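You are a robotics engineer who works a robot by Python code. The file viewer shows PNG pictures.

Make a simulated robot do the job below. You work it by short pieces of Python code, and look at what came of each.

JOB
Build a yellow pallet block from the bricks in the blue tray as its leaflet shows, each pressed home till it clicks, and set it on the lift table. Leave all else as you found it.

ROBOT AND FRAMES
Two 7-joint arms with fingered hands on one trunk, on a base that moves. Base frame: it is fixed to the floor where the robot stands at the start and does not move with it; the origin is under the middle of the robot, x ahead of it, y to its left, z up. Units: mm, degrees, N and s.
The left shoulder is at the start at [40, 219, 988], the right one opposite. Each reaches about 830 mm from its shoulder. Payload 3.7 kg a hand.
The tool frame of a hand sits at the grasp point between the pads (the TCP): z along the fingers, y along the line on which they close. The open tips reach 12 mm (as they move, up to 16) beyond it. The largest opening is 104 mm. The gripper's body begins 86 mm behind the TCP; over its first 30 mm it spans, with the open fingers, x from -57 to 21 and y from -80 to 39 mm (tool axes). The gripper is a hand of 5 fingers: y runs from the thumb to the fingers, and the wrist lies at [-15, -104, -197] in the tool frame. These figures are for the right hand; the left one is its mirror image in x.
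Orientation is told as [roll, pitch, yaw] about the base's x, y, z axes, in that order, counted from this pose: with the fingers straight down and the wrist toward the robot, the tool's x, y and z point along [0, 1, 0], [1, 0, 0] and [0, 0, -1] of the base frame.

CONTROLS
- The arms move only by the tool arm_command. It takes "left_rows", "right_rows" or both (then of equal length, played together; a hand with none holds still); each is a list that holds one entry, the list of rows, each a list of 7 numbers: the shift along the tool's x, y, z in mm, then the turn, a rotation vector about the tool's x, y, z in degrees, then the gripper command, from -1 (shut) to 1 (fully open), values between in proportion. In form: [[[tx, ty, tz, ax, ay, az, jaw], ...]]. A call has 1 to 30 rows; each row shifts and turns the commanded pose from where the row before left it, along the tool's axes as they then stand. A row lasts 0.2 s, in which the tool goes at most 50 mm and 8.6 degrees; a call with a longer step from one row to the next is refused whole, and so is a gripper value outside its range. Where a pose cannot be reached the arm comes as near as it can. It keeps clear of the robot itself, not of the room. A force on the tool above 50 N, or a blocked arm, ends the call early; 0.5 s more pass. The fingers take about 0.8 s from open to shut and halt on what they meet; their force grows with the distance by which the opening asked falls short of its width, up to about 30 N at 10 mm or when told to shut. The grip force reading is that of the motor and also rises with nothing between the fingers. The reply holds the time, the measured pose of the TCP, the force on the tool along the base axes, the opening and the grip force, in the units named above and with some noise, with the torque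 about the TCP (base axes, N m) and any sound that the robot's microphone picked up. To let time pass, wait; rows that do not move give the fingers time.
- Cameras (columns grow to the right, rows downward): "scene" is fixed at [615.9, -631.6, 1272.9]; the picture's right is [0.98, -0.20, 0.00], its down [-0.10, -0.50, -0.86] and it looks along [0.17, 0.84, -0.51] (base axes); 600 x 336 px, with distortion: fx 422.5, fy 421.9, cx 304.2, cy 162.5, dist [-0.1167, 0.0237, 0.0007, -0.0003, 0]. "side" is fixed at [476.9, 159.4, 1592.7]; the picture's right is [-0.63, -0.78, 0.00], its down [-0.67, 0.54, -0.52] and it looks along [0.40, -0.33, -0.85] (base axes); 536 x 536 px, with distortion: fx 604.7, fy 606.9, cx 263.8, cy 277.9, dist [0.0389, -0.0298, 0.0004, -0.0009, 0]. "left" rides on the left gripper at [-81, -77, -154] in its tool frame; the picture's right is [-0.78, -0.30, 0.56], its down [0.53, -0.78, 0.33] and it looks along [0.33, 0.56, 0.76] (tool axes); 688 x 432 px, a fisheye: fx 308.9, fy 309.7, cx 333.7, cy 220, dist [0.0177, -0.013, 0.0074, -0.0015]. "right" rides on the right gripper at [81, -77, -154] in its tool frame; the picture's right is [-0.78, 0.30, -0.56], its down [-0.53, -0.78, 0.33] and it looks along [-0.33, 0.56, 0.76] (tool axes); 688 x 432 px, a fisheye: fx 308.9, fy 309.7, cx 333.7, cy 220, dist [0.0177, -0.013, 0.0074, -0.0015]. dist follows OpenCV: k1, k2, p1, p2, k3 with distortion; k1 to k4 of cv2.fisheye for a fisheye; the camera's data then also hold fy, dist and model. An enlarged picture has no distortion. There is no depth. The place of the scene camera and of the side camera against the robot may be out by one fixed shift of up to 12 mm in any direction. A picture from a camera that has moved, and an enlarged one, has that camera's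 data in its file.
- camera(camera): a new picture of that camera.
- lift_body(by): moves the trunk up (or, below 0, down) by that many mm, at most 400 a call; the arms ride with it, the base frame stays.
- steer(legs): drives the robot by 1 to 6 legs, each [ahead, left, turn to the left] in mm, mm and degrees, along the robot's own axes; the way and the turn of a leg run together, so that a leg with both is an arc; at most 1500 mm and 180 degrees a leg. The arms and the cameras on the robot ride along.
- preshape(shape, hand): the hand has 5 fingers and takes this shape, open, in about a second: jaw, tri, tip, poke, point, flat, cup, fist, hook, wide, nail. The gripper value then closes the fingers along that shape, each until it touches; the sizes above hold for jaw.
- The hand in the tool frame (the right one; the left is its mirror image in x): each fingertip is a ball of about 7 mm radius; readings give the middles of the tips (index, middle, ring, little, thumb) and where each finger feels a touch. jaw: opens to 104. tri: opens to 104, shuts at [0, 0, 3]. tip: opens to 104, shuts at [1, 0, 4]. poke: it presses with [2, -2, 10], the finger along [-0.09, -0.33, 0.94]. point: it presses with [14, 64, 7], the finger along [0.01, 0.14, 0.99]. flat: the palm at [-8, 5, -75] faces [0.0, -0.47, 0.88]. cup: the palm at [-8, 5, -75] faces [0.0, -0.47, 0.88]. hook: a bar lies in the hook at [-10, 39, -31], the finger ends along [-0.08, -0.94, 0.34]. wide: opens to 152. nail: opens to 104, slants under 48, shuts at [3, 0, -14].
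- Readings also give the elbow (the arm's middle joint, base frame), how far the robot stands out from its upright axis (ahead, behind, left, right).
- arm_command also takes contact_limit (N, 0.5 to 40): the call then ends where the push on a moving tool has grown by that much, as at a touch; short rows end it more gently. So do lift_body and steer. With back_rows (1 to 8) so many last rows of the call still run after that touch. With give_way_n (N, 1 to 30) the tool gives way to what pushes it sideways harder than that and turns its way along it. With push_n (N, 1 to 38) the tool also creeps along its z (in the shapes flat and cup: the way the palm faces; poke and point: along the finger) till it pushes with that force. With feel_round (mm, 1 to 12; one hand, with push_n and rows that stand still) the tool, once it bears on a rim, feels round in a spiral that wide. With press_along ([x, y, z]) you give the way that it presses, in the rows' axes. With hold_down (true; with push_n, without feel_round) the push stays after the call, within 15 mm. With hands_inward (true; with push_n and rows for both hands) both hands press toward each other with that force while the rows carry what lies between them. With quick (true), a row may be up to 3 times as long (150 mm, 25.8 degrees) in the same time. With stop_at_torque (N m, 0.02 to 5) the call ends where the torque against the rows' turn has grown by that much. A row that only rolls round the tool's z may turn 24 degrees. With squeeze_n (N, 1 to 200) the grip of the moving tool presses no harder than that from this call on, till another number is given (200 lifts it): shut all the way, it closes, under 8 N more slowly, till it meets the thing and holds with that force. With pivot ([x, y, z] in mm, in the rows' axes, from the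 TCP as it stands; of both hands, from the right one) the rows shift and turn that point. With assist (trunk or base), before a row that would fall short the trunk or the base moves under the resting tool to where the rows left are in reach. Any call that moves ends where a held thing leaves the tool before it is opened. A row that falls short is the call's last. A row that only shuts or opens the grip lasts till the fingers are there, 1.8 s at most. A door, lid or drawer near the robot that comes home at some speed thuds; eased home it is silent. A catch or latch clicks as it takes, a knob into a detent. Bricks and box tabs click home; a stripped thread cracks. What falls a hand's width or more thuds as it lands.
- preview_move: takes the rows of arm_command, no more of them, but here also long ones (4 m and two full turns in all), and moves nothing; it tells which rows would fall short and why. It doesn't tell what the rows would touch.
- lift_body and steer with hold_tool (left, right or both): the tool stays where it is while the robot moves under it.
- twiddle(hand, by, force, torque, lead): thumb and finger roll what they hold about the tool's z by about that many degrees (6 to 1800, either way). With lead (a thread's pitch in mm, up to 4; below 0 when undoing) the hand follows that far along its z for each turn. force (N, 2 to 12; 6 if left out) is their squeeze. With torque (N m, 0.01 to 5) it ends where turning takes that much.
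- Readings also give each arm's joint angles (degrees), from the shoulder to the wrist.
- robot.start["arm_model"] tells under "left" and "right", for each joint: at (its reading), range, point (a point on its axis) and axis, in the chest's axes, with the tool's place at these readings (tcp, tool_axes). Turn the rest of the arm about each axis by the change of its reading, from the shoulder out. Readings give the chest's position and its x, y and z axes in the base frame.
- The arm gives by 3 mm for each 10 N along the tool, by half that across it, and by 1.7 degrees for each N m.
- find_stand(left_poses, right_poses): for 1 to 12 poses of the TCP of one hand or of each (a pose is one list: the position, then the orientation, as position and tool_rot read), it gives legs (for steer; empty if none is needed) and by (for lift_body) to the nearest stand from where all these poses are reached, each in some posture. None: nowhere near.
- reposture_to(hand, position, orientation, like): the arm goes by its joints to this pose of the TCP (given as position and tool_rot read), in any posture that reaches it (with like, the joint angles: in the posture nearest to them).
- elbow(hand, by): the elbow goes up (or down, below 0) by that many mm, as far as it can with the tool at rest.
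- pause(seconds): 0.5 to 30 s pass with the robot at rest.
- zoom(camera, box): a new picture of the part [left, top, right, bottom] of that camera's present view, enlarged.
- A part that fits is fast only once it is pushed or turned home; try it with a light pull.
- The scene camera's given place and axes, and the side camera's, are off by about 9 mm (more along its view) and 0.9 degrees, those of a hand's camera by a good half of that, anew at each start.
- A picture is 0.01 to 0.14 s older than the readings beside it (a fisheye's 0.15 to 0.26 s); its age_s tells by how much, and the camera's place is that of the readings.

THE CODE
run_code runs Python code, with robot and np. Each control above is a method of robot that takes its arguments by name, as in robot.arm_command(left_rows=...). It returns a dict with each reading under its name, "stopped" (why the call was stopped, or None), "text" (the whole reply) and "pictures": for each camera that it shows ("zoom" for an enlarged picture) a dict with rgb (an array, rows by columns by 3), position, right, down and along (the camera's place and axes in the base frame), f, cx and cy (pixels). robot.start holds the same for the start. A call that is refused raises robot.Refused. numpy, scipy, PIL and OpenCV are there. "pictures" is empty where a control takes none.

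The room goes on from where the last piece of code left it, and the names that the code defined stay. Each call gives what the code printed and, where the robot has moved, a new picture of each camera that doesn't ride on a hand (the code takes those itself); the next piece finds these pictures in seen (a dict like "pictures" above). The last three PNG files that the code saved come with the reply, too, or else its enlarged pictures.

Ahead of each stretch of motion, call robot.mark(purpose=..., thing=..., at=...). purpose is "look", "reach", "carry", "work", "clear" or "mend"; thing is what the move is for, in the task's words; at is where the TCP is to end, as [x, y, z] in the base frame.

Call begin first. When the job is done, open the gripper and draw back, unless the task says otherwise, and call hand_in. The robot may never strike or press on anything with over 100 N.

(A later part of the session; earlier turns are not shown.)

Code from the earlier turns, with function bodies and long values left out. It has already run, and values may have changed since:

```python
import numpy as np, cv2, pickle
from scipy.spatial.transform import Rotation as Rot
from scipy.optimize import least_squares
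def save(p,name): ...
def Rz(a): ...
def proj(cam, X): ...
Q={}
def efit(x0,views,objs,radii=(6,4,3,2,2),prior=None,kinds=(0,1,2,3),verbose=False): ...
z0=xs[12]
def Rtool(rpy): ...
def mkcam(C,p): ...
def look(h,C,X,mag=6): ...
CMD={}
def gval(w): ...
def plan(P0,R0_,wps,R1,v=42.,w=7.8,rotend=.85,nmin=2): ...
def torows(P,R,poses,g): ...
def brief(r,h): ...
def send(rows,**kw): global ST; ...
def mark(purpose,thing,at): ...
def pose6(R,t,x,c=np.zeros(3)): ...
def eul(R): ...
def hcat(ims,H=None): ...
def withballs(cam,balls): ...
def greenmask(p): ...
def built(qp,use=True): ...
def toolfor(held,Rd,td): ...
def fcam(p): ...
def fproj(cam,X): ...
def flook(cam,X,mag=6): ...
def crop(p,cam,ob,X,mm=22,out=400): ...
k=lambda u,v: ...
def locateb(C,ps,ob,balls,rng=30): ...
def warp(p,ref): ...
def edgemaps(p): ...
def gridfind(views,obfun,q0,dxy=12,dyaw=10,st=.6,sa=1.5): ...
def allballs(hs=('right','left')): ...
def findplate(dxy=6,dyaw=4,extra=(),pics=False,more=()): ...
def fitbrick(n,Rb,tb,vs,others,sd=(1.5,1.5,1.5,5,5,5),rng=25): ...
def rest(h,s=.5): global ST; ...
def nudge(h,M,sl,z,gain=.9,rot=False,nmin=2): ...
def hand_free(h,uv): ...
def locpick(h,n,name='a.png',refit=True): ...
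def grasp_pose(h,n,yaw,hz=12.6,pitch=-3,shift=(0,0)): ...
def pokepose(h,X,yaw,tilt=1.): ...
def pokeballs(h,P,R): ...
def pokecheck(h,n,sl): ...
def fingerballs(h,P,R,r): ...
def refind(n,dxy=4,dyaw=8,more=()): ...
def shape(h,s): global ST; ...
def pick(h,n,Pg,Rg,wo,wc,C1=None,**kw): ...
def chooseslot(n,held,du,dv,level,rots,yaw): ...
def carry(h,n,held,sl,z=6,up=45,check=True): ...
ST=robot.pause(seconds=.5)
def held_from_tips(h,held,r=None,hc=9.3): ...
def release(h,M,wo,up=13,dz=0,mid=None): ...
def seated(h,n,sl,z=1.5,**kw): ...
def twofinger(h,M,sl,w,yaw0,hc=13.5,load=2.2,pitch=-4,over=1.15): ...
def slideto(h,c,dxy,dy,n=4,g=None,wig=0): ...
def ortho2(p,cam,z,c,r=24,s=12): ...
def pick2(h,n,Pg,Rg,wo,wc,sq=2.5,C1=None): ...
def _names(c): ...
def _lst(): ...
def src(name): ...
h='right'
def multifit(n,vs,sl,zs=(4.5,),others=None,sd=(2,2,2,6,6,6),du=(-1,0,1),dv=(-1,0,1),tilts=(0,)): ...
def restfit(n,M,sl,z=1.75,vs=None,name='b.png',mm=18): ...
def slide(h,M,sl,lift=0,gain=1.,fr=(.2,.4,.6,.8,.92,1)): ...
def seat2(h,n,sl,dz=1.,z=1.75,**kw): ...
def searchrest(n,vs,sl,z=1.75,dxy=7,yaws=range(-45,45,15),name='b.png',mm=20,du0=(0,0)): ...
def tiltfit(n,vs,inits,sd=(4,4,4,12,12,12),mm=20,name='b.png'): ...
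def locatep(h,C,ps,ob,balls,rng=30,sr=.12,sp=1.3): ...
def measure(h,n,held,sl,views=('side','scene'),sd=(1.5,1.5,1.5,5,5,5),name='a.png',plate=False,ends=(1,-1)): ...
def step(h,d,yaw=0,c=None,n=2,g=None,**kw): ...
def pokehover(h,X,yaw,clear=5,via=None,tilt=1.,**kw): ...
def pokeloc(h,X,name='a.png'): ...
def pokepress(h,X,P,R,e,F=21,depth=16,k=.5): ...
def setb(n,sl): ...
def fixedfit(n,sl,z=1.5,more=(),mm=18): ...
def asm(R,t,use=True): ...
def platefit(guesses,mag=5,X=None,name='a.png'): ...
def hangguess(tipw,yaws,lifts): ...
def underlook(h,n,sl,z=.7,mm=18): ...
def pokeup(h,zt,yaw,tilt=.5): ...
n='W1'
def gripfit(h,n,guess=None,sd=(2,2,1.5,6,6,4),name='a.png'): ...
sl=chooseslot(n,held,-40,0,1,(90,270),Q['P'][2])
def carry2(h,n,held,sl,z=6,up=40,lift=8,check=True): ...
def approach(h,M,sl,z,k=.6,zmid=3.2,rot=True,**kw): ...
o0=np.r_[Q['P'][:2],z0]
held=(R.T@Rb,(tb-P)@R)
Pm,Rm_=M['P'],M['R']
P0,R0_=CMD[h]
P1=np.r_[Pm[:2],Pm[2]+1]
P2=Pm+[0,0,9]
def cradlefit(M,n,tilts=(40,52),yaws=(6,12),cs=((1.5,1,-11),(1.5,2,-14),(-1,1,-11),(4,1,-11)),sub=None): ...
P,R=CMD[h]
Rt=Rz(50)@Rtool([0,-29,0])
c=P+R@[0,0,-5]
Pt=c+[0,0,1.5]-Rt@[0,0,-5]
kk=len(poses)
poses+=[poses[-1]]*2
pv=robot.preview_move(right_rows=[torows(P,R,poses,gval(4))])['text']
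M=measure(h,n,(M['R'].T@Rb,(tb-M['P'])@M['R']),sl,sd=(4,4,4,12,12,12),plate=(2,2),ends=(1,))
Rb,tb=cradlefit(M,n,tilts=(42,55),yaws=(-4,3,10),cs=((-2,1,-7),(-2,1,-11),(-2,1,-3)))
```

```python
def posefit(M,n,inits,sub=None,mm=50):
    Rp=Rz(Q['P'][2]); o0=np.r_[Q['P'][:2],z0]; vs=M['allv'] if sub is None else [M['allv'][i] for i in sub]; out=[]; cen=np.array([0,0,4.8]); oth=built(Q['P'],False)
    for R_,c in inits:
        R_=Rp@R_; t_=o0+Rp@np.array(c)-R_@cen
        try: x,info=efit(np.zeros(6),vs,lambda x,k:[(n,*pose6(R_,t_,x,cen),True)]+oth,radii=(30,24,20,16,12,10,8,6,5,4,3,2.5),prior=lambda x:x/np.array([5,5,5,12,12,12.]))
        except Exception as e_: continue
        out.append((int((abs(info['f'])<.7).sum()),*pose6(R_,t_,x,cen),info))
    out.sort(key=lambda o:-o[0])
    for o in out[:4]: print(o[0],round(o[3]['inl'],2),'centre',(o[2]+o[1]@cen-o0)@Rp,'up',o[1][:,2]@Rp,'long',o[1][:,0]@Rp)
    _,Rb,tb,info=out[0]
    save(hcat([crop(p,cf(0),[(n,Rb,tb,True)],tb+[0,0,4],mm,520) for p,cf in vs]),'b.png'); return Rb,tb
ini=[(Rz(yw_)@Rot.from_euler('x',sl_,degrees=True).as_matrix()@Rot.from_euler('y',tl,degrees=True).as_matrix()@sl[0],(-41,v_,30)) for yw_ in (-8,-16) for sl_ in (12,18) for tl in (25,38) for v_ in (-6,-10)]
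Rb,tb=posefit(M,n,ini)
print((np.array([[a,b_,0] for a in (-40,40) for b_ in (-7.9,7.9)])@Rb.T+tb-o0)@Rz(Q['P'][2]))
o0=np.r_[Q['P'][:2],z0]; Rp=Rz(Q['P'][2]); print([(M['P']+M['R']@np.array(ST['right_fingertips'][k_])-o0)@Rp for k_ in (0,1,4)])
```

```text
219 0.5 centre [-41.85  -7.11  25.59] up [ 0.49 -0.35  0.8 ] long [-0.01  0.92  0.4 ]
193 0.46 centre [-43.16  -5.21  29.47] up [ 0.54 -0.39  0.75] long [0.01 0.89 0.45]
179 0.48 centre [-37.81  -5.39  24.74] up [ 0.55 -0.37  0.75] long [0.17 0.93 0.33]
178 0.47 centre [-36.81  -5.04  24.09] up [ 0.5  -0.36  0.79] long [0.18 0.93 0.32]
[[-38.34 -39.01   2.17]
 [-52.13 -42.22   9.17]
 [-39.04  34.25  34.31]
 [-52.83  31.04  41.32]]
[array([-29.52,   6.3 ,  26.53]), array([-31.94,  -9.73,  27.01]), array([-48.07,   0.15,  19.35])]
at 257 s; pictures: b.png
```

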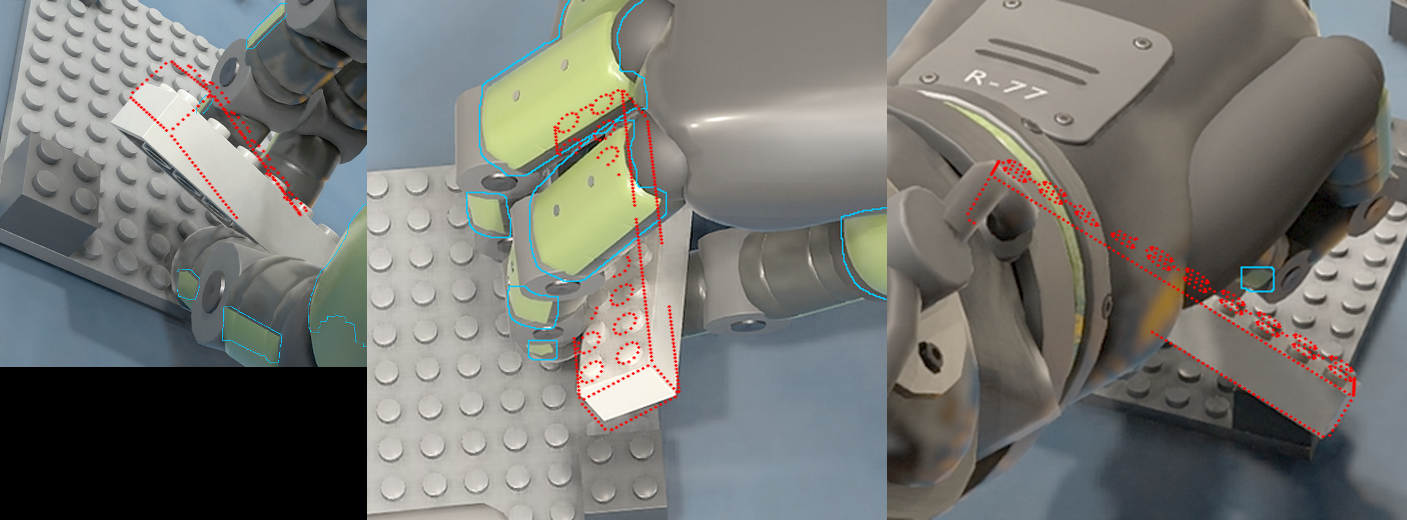

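```python
pa,pb,pc=[p for p,_ in M['allv']]
def grid(im,box,sc):
    x0,y0,x1,y1=box; o=cv2.resize(np.ascontiguousarray(im[y0:y1,x0:x1]),None,fx=sc,fy=sc,interpolation=cv2.INTER_CUBIC)
    for x in range((x0//20+1)*20,x1,20): cv2.line(o,(int((x-x0+.5)*sc),0),(int((x-x0+.5)*sc),8),(255,0,0),1); cv2.putText(o,str(x),(int((x-x0)*sc)-10,20),0,.35,(255,0,0),1)
    for y in range((y0//20+1)*20,y1,20): cv2.line(o,(0,int((y-y0+.5)*sc)),(8,int((y-y0+.5)*sc)),(255,0,0),1); cv2.putText(o,str(y),(10,int((y-y0)*sc)+4),0,.35,(255,0,0),1)
    return o
save(grid(pa['rgb'],(200,200,600,500),2.5),'a.png'); save(grid(pb['rgb'],(180,200,380,400),4),'b.png'); save(grid(pc['rgb'],(300,130,500,300),4),'c.png')
```

```text
at 257 s; pictures: a.png, b.png, c.png
```

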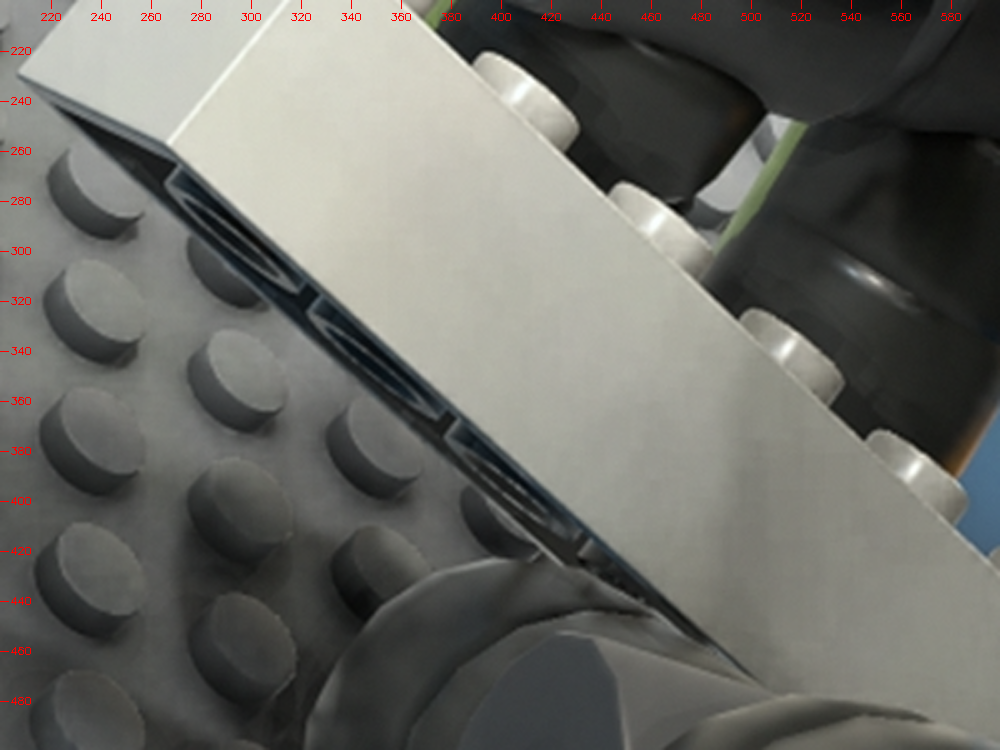

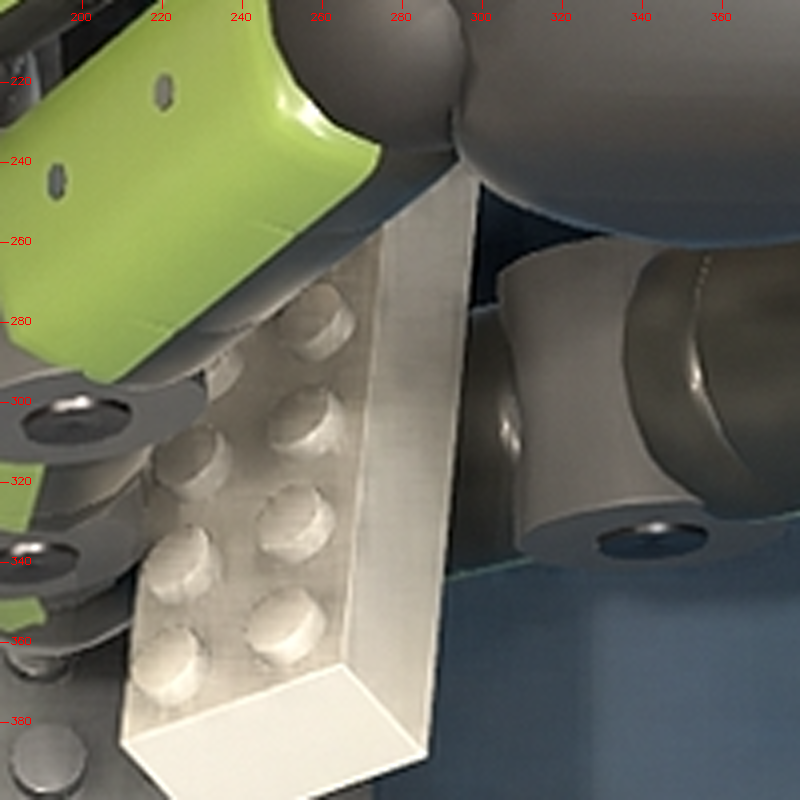

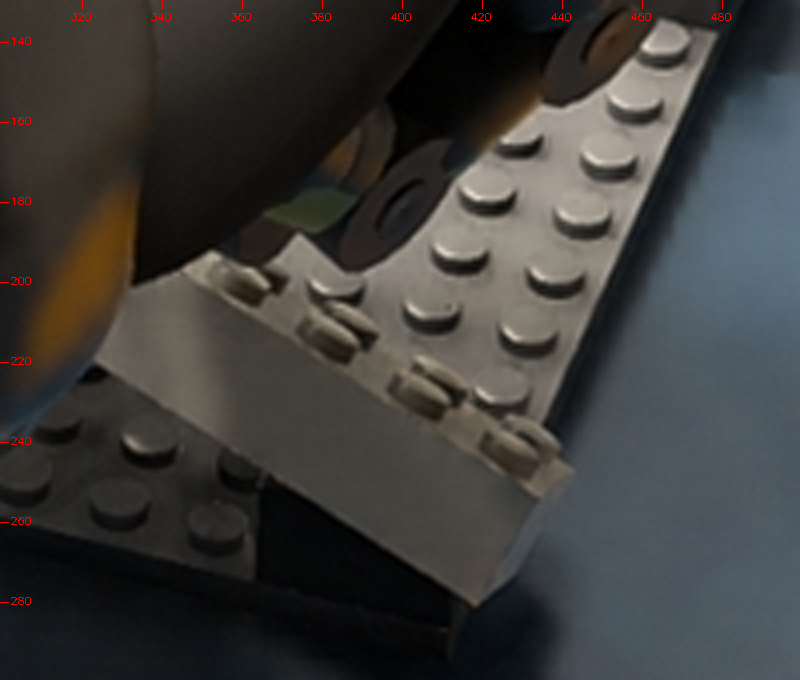

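```python
obs=[(0,(39.9,-7.9,0),(208,230)),(0,(39.9,7.9,0),(267.2,257.2)),(1,(39.9,-7.9,9.6),(210.5,385.3)),(1,(39.9,7.9,9.6),(265.8,365.8)),(1,(39.9,7.9,0),(287,388.8)),(2,(-39.9,7.9,9.6),(434.5,254.3)),(2,(-39.9,7.9,0),(419.3,280.8)),(2,(-39.9,-7.9,9.6),(443.3,247.5))]
cams=[cf(0) for _,cf in M['allv']]
def _r(x):
    R_,t_=pose6(Rb,tb,x); return np.concatenate([proj(cams[i],(R_@np.array(X_)+t_)[None])[0]-np.array(uv)+.5 for i,X_,uv in obs])
s_=least_squares(_r,np.zeros(6)); print(np.round(s_.fun,1)); R_,t_=pose6(Rb,tb,s_.x)
Rb,tb=posefit(M,n,[(Rp.T@R_,(t_+R_@[0,0,4.8]-o0)@Rp)])
print((np.array([[a,b_,0] for a in (-40,-24,0,40) for b_ in (-7.9,7.9)])@Rb.T+tb-o0)@Rp)
print([(M['P']+M['R']@np.array(ST['right_fingertips'][k_])-tb)@Rb for k_ in (0,1,4)])
```

```text
[ 8.7 -1.7  7.7  4.2  0.  16.1 -2.9 15.4  0.1 12.9  0.6 -0.4  0.9  1.5  1.1  4.3]
250 0.59 centre [-46.61  -8.2   27.97] up [ 0.6  -0.24  0.76] long [0.15 0.97 0.19]
[[-49.08 -45.87  11.84]
 [-61.52 -45.91  21.58]
 [-46.75 -30.33  14.88]
 [-59.19 -30.37  24.62]
 [-43.27  -7.03  19.44]
 [-55.7   -7.07  29.18]
 [-37.45  31.81  27.03]
 [-49.89  31.77  36.78]]
[array([ 16.29, -14.39,  10.47]), array([  0.46, -12.13,  13.22]), array([ 6.25, -4.19, -4.66])]
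at 257 s; pictures: b.png
```

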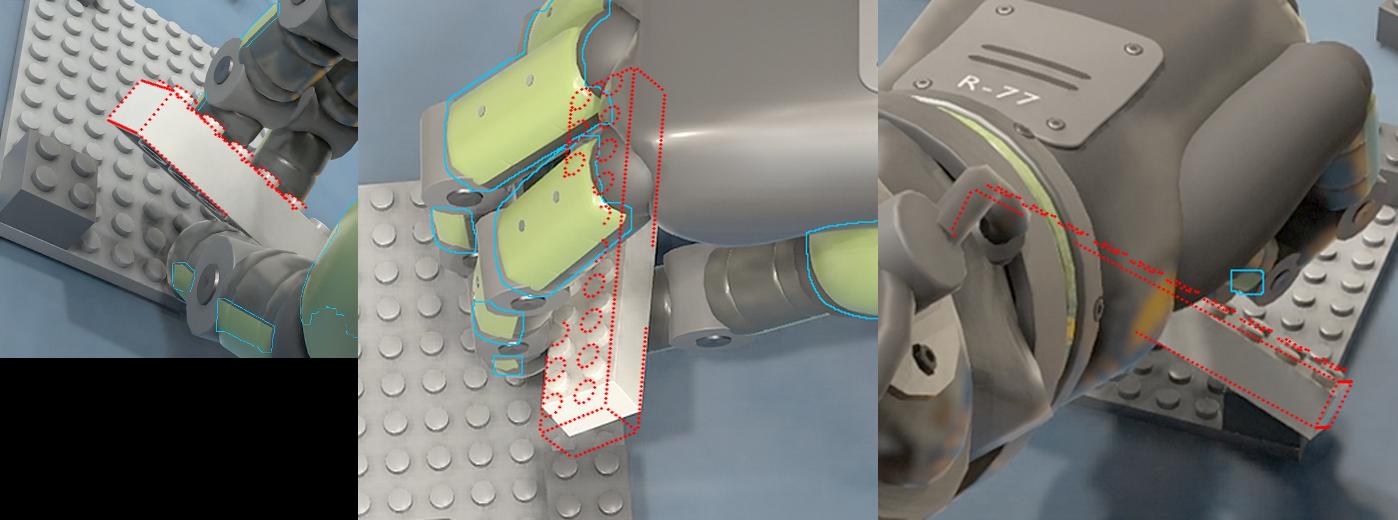

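```python
def views(h,M,X,mag=5):
    C1=M['C']; b=fingerballs(h,M['P'],M['R'],ST); ph=look(h,C1,X,mag); pf=[flook(c,X) for c in ('side','scene')]
    for p in [ph]+pf: greenmask(p)
    N=dict(M); N['allv']=[(ph,lambda x:withballs(mkcam(C1,ph),b))]+[(p,lambda x,p=p:withballs(fcam(p),b)) for p in pf]; return N
M=views(h,M,tb+[0,0,3])
Rb,tb=posefit(M,n,[(Rp.T@Rb,(tb+Rb@[0,0,4.8]-o0)@Rp+[0,d_,0]) for d_ in (0,-3,-6,3)])
print((np.array([[a,b_,0] for a in (-40,-24,0,40) for b_ in (-7.9,7.9)])@Rb.T+tb-o0)@Rp)
```

```text
235 0.56 centre [-46.19  -8.25  27.64] up [ 0.6  -0.24  0.76] long [0.13 0.97 0.2 ]
233 0.54 centre [-43.48  -5.12  27.26] up [ 0.59 -0.21  0.78] long [-0.    0.96  0.26]
217 0.46 centre [-45.61  -8.01  27.28] up [ 0.56 -0.25  0.79] long [0.1  0.97 0.23]
199 0.44 centre [-45.27 -11.46  25.94] up [ 0.51 -0.28  0.81] long [0.08 0.96 0.28]
[[-48.15 -45.78  11.13]
 [-60.6  -46.09  20.85]
 [-46.03 -30.25  14.32]
 [-58.48 -30.56  24.05]
 [-42.86  -6.95  19.12]
 [-55.3   -7.26  28.85]
 [-37.56  31.88  27.11]
 [-50.01  31.58  36.84]]
at 257 s; pictures: b.png
```

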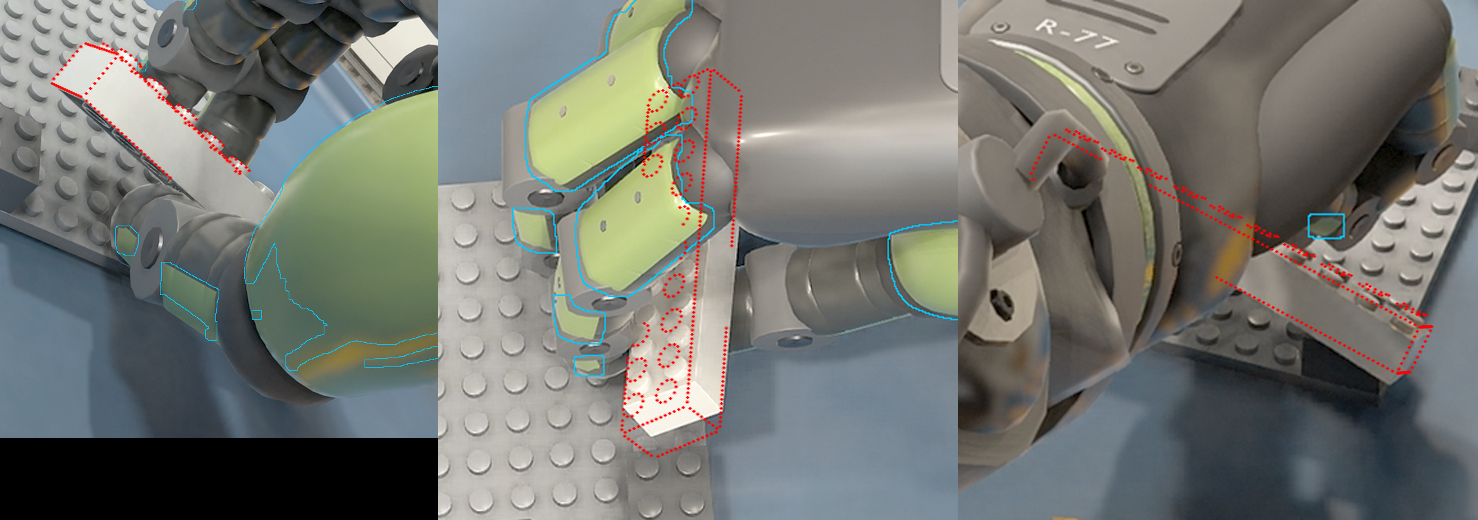

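```python
def ray(cam,uv):
    d=cam[1].T@np.array([(uv[0]-cam[3])/cam[2],(uv[1]-cam[4])/cam[2],1.]); return cam[0],d/np.linalg.norm(d)
print(src('proj')[1]); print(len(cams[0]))
def closest(r1,r2):
    A=np.c_[r1[1],-r2[1]]; s=np.linalg.lstsq(A,r2[0]-r1[0],rcond=None)[0]; return r1[0]+s[0]*r1[1],r2[0]+s[1]*r2[1]
a_,b_=closest(ray(cams[0],(267.2,257.2)),ray(cams[1],(287,388.8))); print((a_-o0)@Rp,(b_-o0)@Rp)
save(hcat([crop(p,cf(0),built(Q['P']),o0+Rp@[-40,10,15],50,520) for p,cf in M['allv']]),'b.png')
```

```text
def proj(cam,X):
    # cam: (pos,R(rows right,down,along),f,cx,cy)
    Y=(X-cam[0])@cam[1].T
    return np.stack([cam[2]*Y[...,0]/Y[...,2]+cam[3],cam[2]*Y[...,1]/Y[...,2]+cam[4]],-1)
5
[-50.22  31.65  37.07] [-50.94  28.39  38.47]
at 257 s; pictures: b.png
```

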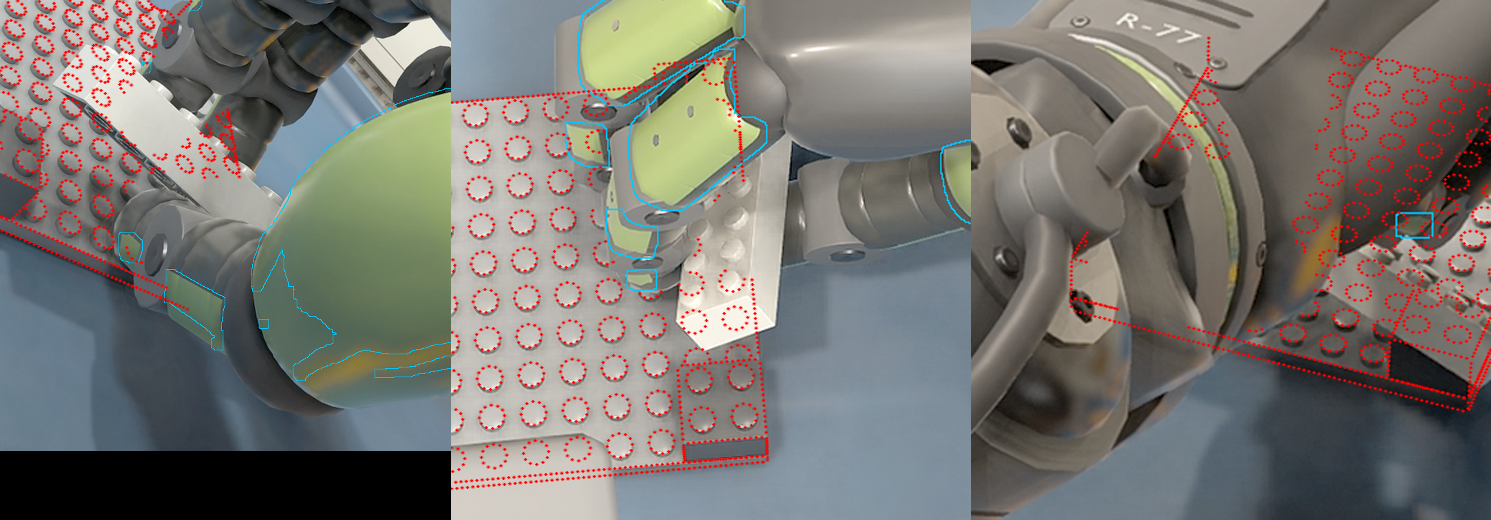

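```python
rest(h,.8); brief(ST,h); print(ST['right_fingertips'])
M=views(h,M,o0+Rp@[-48,-12,20],4)
save(hcat([crop(p,cf(0),[],o0+Rp@[-48,-12,18],60,520) for p,cf in M['allv']]),'b.png')
```

```text
right t 257.6 stop None pos [783.3  -50.56 781.71] rot [-0.1, -29.0, 50.2] F [0.1, 0.4, -0.3] w 6.0 gf 1.2 tips [7.5, 9.0, 3.4] [0.3, -6.5, 2.0] elb [518.8, -456.1, 960.2]
    ['left_mean force: [-0.16, -0.16, 0.37]', 'right_mean force: [0.07, 0.13, 0.14]']
[[7.5, 9.0, 3.4], [-8.2, 9.2, 2.9], [-24.5, -5.8, -61.8], [-35.7, -6.5, -66.8], [0.3, -6.5, 2.0]]
at 258 s; pictures: scene, side, b.png
```

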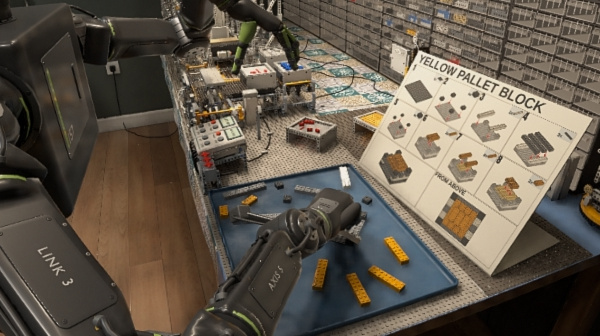

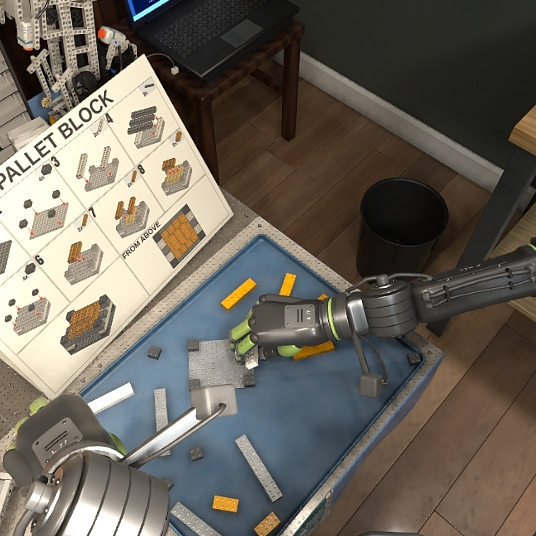

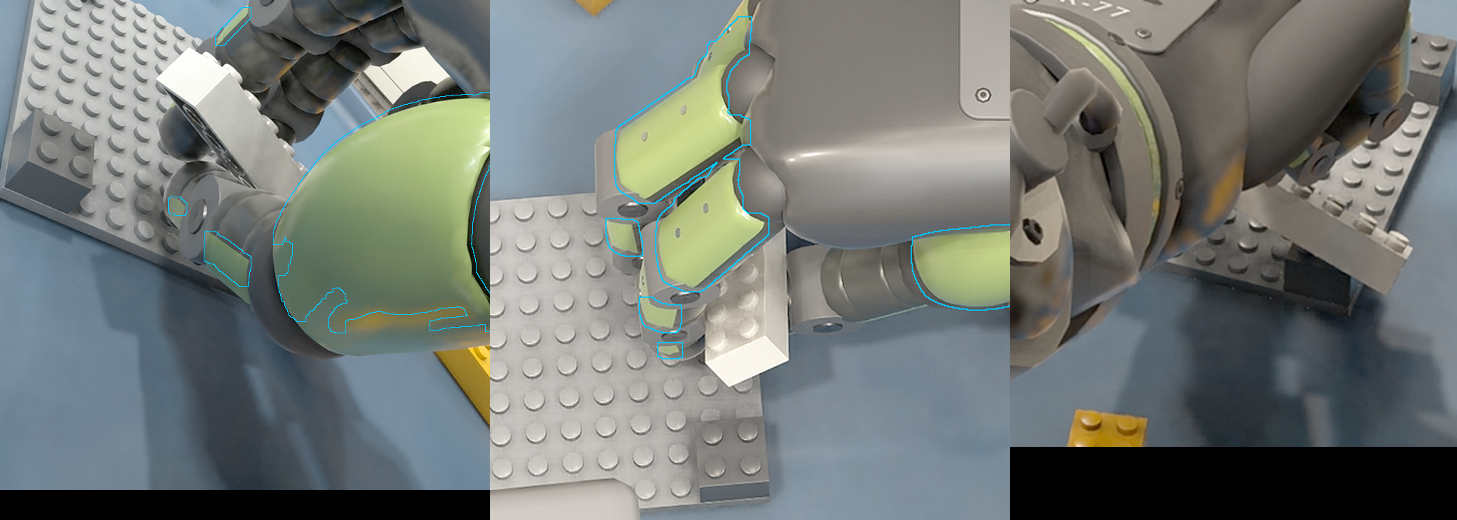

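```python
ini=[(Rz(yw_)@Rot.from_euler('x',sl_,degrees=True).as_matrix()@Rot.from_euler('y',tl,degrees=True).as_matrix()@sl[0],(-44,v_,z_)) for yw_ in (0,-6) for sl_ in (17,23) for tl in (32,42) for v_,z_ in ((-12,30),(-15,28))]
Rb,tb=posefit(M,n,ini)
print((np.array([[a,b_,0] for a in (-40,-24,0,40) for b_ in (-7.9,7.9)])@Rb.T+tb-o0)@Rp)
print([(M['P']+M['R']@np.array(ST['right_fingertips'][k_])-tb)@Rb for k_ in (0,1,4)])
```

```text
205 0.5 centre [-43.63 -10.88  32.03] up [ 0.55 -0.32  0.77] long [-0.05  0.91  0.41]
204 0.5 centre [-43.45 -10.65  31.7 ] up [ 0.56 -0.32  0.76] long [-0.05  0.91  0.42]
202 0.49 centre [-43.63 -11.03  32.14] up [ 0.55 -0.32  0.77] long [-0.04  0.91  0.41]
201 0.48 centre [-43.65 -11.01  32.14] up [ 0.55 -0.32  0.77] long [-0.04  0.91  0.41]
[[-37.9  -43.66   7.99]
 [-51.03 -47.82  15.72]
 [-38.63 -29.1   14.58]
 [-51.76 -33.27  22.32]
 [-39.72  -7.26  24.47]
 [-52.86 -11.43  32.21]
 [-41.55  29.13  40.96]
 [-54.68  24.97  48.69]]
[array([ 12.69, -17.67,   2.54]), array([ -1.19, -11.76,   6.94]), array([ 5.74, -6.83, -8.79])]
at 258 s; pictures: b.png
```

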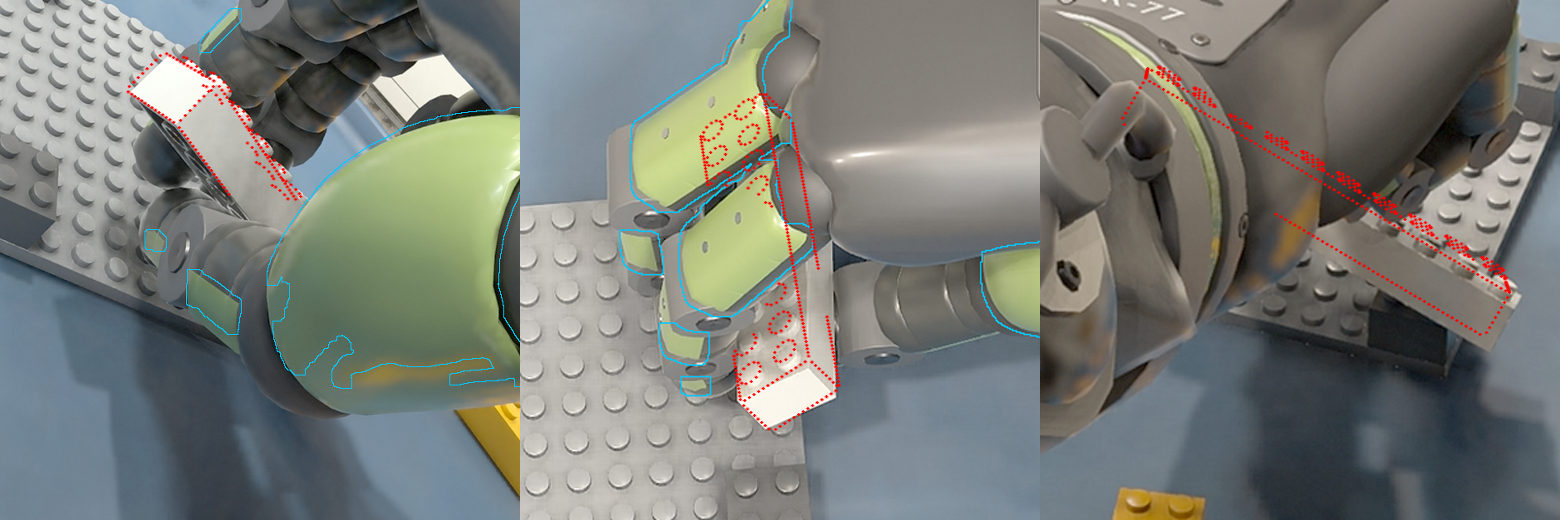

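```python
E=(tb+Rb@[40,0,4.8]-o0)@Rp; ini=[]
for yw_ in (-4,-8,-12,-16):
    for sl_ in (18,21,24):
        for tl in (36,):
            R_=Rz(yw_)@Rot.from_euler('x',sl_,degrees=True).as_matrix()@Rot.from_euler('y',tl,degrees=True).as_matrix()@sl[0]; ini.append((R_,E-R_[:,0]*40))
Rb,tb=posefit(M,n,ini)
print((np.array([[a,b_,0] for a in (-40,-24,0,40) for b_ in (-7.9,7.9)])@Rb.T+tb-o0)@Rp)
print([(M['P']+M['R']@np.array(ST['right_fingertips'][k_])-tb)@Rb for k_ in (0,1,4)])
```

```text
284 0.6 centre [-47.19 -12.24  33.61] up [ 0.52 -0.34  0.78] long [0.06 0.93 0.36]
282 0.59 centre [-47.27 -12.24  33.68] up [ 0.52 -0.34  0.78] long [0.06 0.93 0.36]
276 0.6 centre [-51.72 -11.45  37.55] up [ 0.47 -0.32  0.83] long [0.07 0.94 0.33]
265 0.55 centre [-46.86 -12.2   33.4 ] up [ 0.52 -0.34  0.78] long [0.05 0.93 0.37]
[[-45.41 -46.67  11.32]
 [-58.84 -48.93  19.34]
 [-44.45 -31.79  17.13]
 [-57.87 -34.05  25.16]
 [-43.    -9.48  25.85]
 [-56.42 -11.74  33.87]
 [-40.58  27.71  40.38]
 [-54.    25.45  48.4 ]]
[array([ 15.54, -19.98,   1.94]), array([  1.13, -15.9 ,   6.7 ]), array([ 7.2 , -9.65, -8.91])]
at 258 s; pictures: b.png
```

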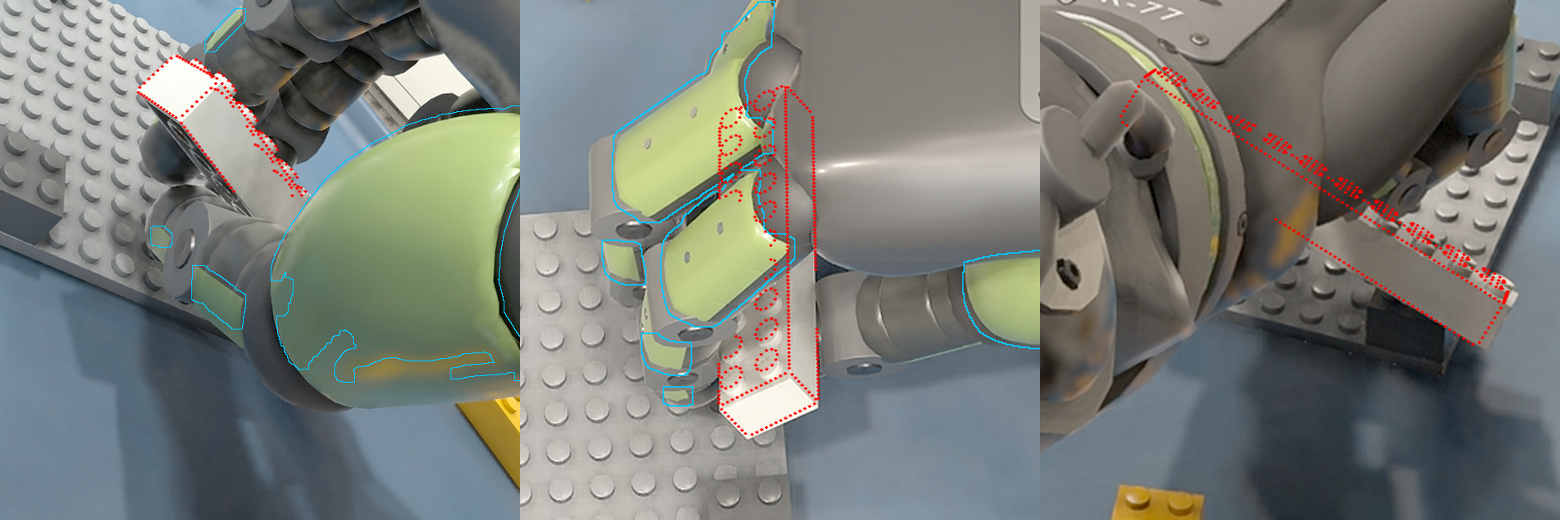

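```python
c=M['P']+M['R']@[0,0,-5]
step(h,[7,7,-5],yaw=7,c=c,n=5); rest(h,.5)
M=measure(h,n,(M['R'].T@Rb,(tb-M['P'])@M['R']),sl,sd=(4,4,4,12,12,12),plate=(2,2),ends=(1,))
o0=np.r_[Q['P'][:2],z0]; Rp=Rz(Q['P'][2]); M=views(h,M,o0+Rp@[-40,-5,22],4.5)
E=(M['P']+M['R']@((tb+Rb@[0,0,4.8]-c)@CMD[h][1]@Rz(0))-o0)@Rp
ini=[(Rz(yw_)@Rot.from_euler('x',sl_,degrees=True).as_matrix()@Rot.from_euler('y',34,degrees=True).as_matrix()@sl[0],(u_,v_,28)) for yw_ in (2,-5,-12) for sl_ in (14,19) for u_,v_ in ((-39,-5),(-41,-9),(-43,-5))]
Rb,tb=posefit(M,n,ini)
print((np.array([[a,b_,0] for a in (-40,-24,0,40) for b_ in (-7.9,7.9)])@Rb.T+tb-o0)@Rp)
print([(M['P']+M['R']@np.array(ST['right_fingertips'][k_])-o0)@Rp for k_ in (0,1,4)])
```

```text
right t 259.1 stop None pos [782.59 -39.17 776.7 ] rot [0.1, -28.9, 57.0] F [0.4, -0.6, -0.9] w 6.5 gf 1.7 tips [8.5, 8.8, 3.4] [-0.1, -8.4, 2.0] elb [539.4, -449.1, 990.3]
    ["right joints allow a turn about the tool's z of: [130.0, -280.0]"]
plate [805.85 -15.41  56.65] moved [-0.01 -0.   -0.01] inl 0.75 2013
tool [782.07 -40.   777.8 ] [  0.17 -28.81  56.88] err [ 0.21 -1.57  0.77] read-vis [ 0.73  0.34 -1.19] inl 0.78 1530 [0.08 0.06 0.12]
brick off (u,v,z) [-3.86 -5.3  15.95] rot [26.76 33.47 19.67] (plate axes) inl 0.67 [('right', 45, 157)] sd [0.46 0.28 0.3  0.33 0.24 0.35] slip [-1.19 -2.4   2.79 -2.44  2.03  2.35]
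   tips in brick [array([ 15.41, -24.94,   3.24]), array([  6.3 , -14.36, -11.55])] F [-0.06, -0.27, 0.47]
327 0.58 centre [-36.93 -11.54  25.25] up [ 0.58 -0.1   0.81] long [-0.12  0.97  0.21]
321 0.57 centre [-37.01 -11.63  25.28] up [ 0.58 -0.1   0.81] long [-0.11  0.97  0.21]
318 0.57 centre [-36.99 -11.61  25.28] up [ 0.58 -0.1   0.81] long [-0.12  0.97  0.21]
281 0.6 centre [-37.3   -3.14  26.53] up [ 0.58 -0.11  0.81] long [-0.14  0.96  0.23]
[[-28.62 -48.2    8.73]
 [-41.38 -51.59  17.41]
 [-30.5  -32.66  12.05]
 [-43.26 -36.05  20.72]
 [-33.32  -9.35  17.03]
 [-46.08 -12.74  25.7 ]
 [-38.02  29.5   25.32]
 [-50.78  26.1   34.  ]]
[array([-23.3 ,  15.1 ,  23.19]), array([-22.73,  -3.59,  22.49]), array([-40.11,   7.54,  14.59])]
at 260 s; pictures: scene, side, a.png, b.png
```

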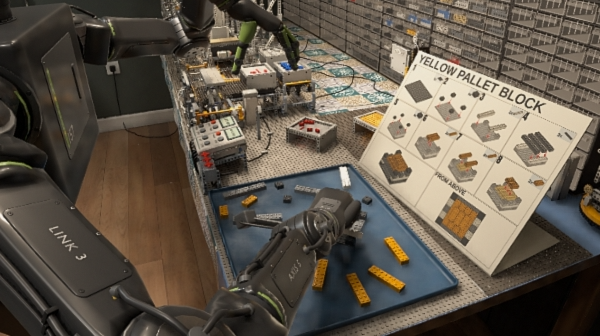

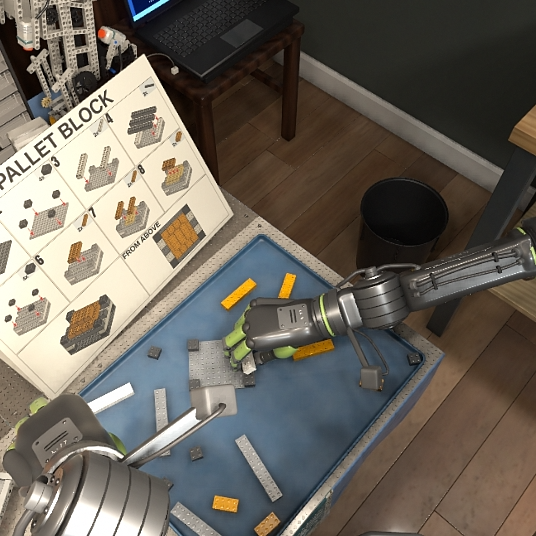

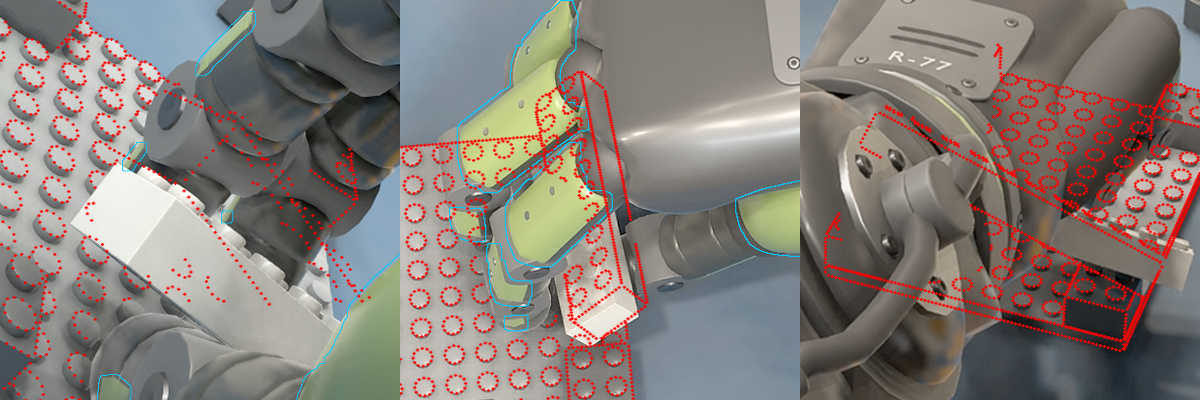

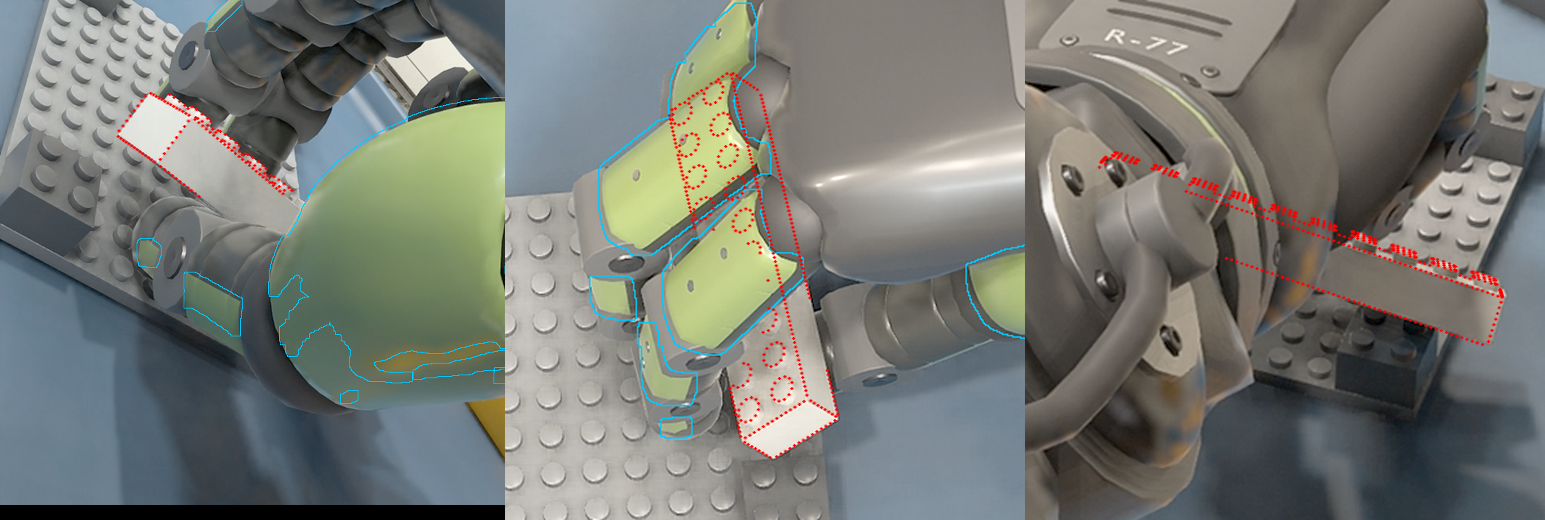

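```python
P,R=CMD[h]; Rp=Rz(Q['P'][2]); seq=[(11,[-.7,0,.6]),(14.5,[-1.6,0,1.3]),(18,[-2.5,0,2.1])]
poses=[(P+Rp@d,R) for _,d in seq]
r=send({h:torows(P,R,poses,[gval(w_) for w_,_ in seq])}); CMD[h]=poses[-1]; rest(h,.8)
M=measure(h,n,(M['R'].T@Rb,(tb-M['P'])@M['R']),sl,sd=(4,4,4,12,12,12),plate=(2,2),ends=(1,))
o0=np.r_[Q['P'][:2],z0]; Rp=Rz(Q['P'][2]); M=views(h,M,o0+Rp@[-40,-5,20],4.5)
ini=[(Rz(yw_)@Rot.from_euler('x',sl_,degrees=True).as_matrix()@Rot.from_euler('y',tl,degrees=True).as_matrix()@sl[0],(u_,-12,z_)) for yw_ in (5,10) for sl_,z_,tl in ((12,25,35),(5,23,40),(0,20,5)) for u_ in (-37,-41)]
Rb,tb=posefit(M,n,ini)
print((np.array([[a,b_,0] for a in (-40,-24,0,40) for b_ in (-7.9,7.9)])@Rb.T+tb-o0)@Rp)
print([(M['P']+M['R']@np.array(ST['right_fingertips'][k_])-o0)@Rp for k_ in (0,1,4)])
```

```text
right t 261.5 stop None pos [780.99 -40.67 780.9 ] rot [0.0, -29.0, 56.9] F [0.9, 0.9, 3.8] w 20.2 gf 0.0 tips [7.9, 16.4, 4.4] [0.1, -16.5, 2.7] elb [538.6, -449.4, 988.6]
    ['right_touch: [-, -, -, -, [-1.2, -18.1, 11.0]]', "right joints allow a turn about the tool's z of: [130.0, -280.0]"]
plate [805.78 -15.47  56.64] moved [-0.08 -0.06 -0.01] inl 0.74 2073
tool [781.   -40.83 781.35] [ -0.01 -28.92  56.95] err [ 0.52 -0.31  2.22] read-vis [0.29 0.96 1.25] inl 0.78 1552 [0.06 0.07 0.11]
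brick off (u,v,z) [  3.47 -14.27   8.09] rot [13.07 34.66  9.91] (plate axes) inl 0.65 [('right', 66, 158)] sd [0.65 0.35 0.41 0.47 0.35 0.62] slip [ 5.55  1.61 -4.11 -1.65 -0.33 -4.27]
   tips in brick [array([ 29.27, -14.16,  13.5 ]), array([ 19.28,   3.4 , -14.97])] F [0.69, 0.28, 4.75]
164 0.49 centre [-37.69 -10.96  23.83] up [ 0.57 -0.14  0.81] long [-0.23  0.91  0.33]
163 0.51 centre [-33.33  -7.29  24.93] up [0.65 0.03 0.76] long [-0.37  0.89  0.28]
157 0.51 centre [-30.09 -11.77  22.65] up [0.66 0.   0.75] long [-0.22  0.96  0.19]
149 0.46 centre [-36.4  -10.19  18.84] up [-0.29 -0.14  0.95] long [-0.24  0.97  0.06]
[[-24.93 -43.89   2.89]
 [-37.34 -49.84  10.65]
 [-28.66 -29.25   8.16]
 [-41.07 -35.2   15.92]
 [-34.24  -7.29  16.08]
 [-46.65 -13.24  23.84]
 [-43.55  29.31  29.27]
 [-55.96  23.35  37.03]]
[array([-18.36,  14.74,  29.1 ]), array([-18.64,  -2.66,  29.36]), array([-48.82,   6.08,  14.42])]
at 262 s; pictures: scene, side, a.png, b.png
```

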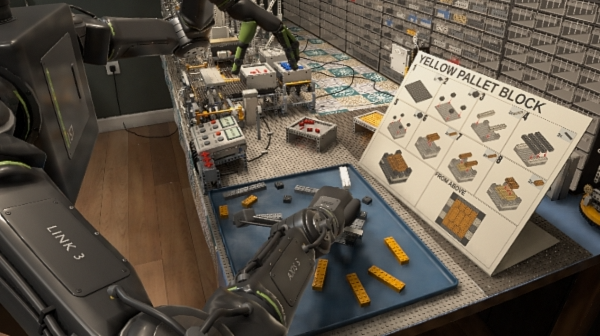

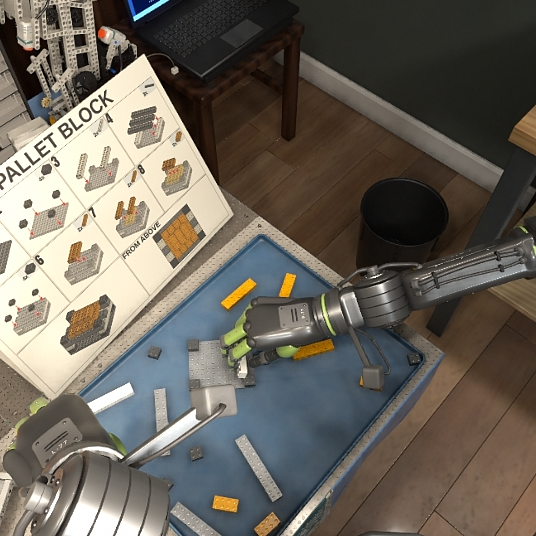

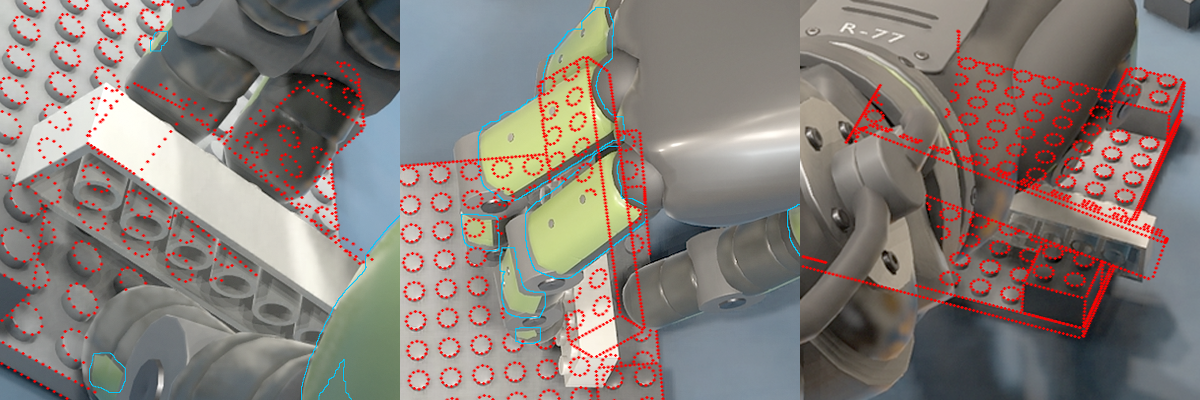

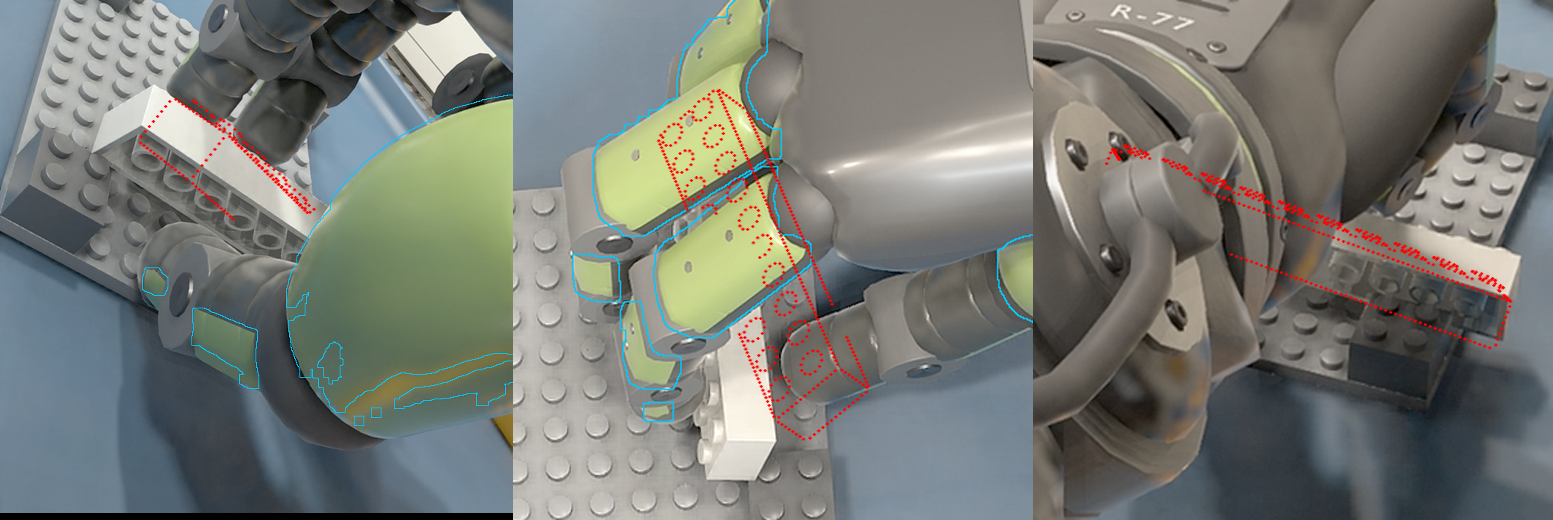

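```python
ini=[(Rz(yw_)@Rot.from_euler('y',tl,degrees=True).as_matrix()@sl[0],(u_,v_,22)) for yw_ in (0,4) for tl in (65,80) for u_ in (-30,-33) for v_ in (-11,)]
Rb,tb=posefit(M,n,ini)
print((np.array([[a,b_,c_] for a in (-21,36) for b_ in (-7.9,7.9) for c_ in (0,9.6)])@Rb.T+tb-o0)@Rp)
print([(M['P']+M['R']@np.array(ST['right_fingertips'][k_])-tb)@Rb for k_ in (0,1,4)]); print(ST['right_fingertips'])
```

```text
370 0.81 centre [-29.82 -10.73  19.29] up [0.96 0.01 0.29] long [-0.03  1.    0.07]
369 0.81 centre [-29.82 -10.73  19.29] up [0.96 0.01 0.29] long [-0.03  1.    0.07]
369 0.8 centre [-29.81 -10.72  19.28] up [0.96 0.01 0.29] long [-0.03  1.    0.07]
368 0.81 centre [-29.82 -10.72  19.29] up [0.96 0.01 0.29] long [-0.03  1.    0.07]
[[-31.48 -31.08   8.83]
 [-22.28 -30.98  11.58]
 [-35.98 -32.34  23.92]
 [-26.79 -32.24  26.67]
 [-33.34  25.74  13.  ]
 [-24.14  25.84  15.75]
 [-37.85  24.48  28.09]
 [-28.65  24.58  30.84]]
[array([25.73,  4.08, 18.85]), array([ 8.41,  5.79, 18.48]), array([ 17.01,  -0.56, -14.62])]
[[7.9, 16.4, 4.4], [-9.5, 16.2, 4.0], [-24.9, -6.8, -56.0], [-36.2, -8.3, -62.1], [-0.6, -17.4, 2.5]]
at 262 s; pictures: b.png
```

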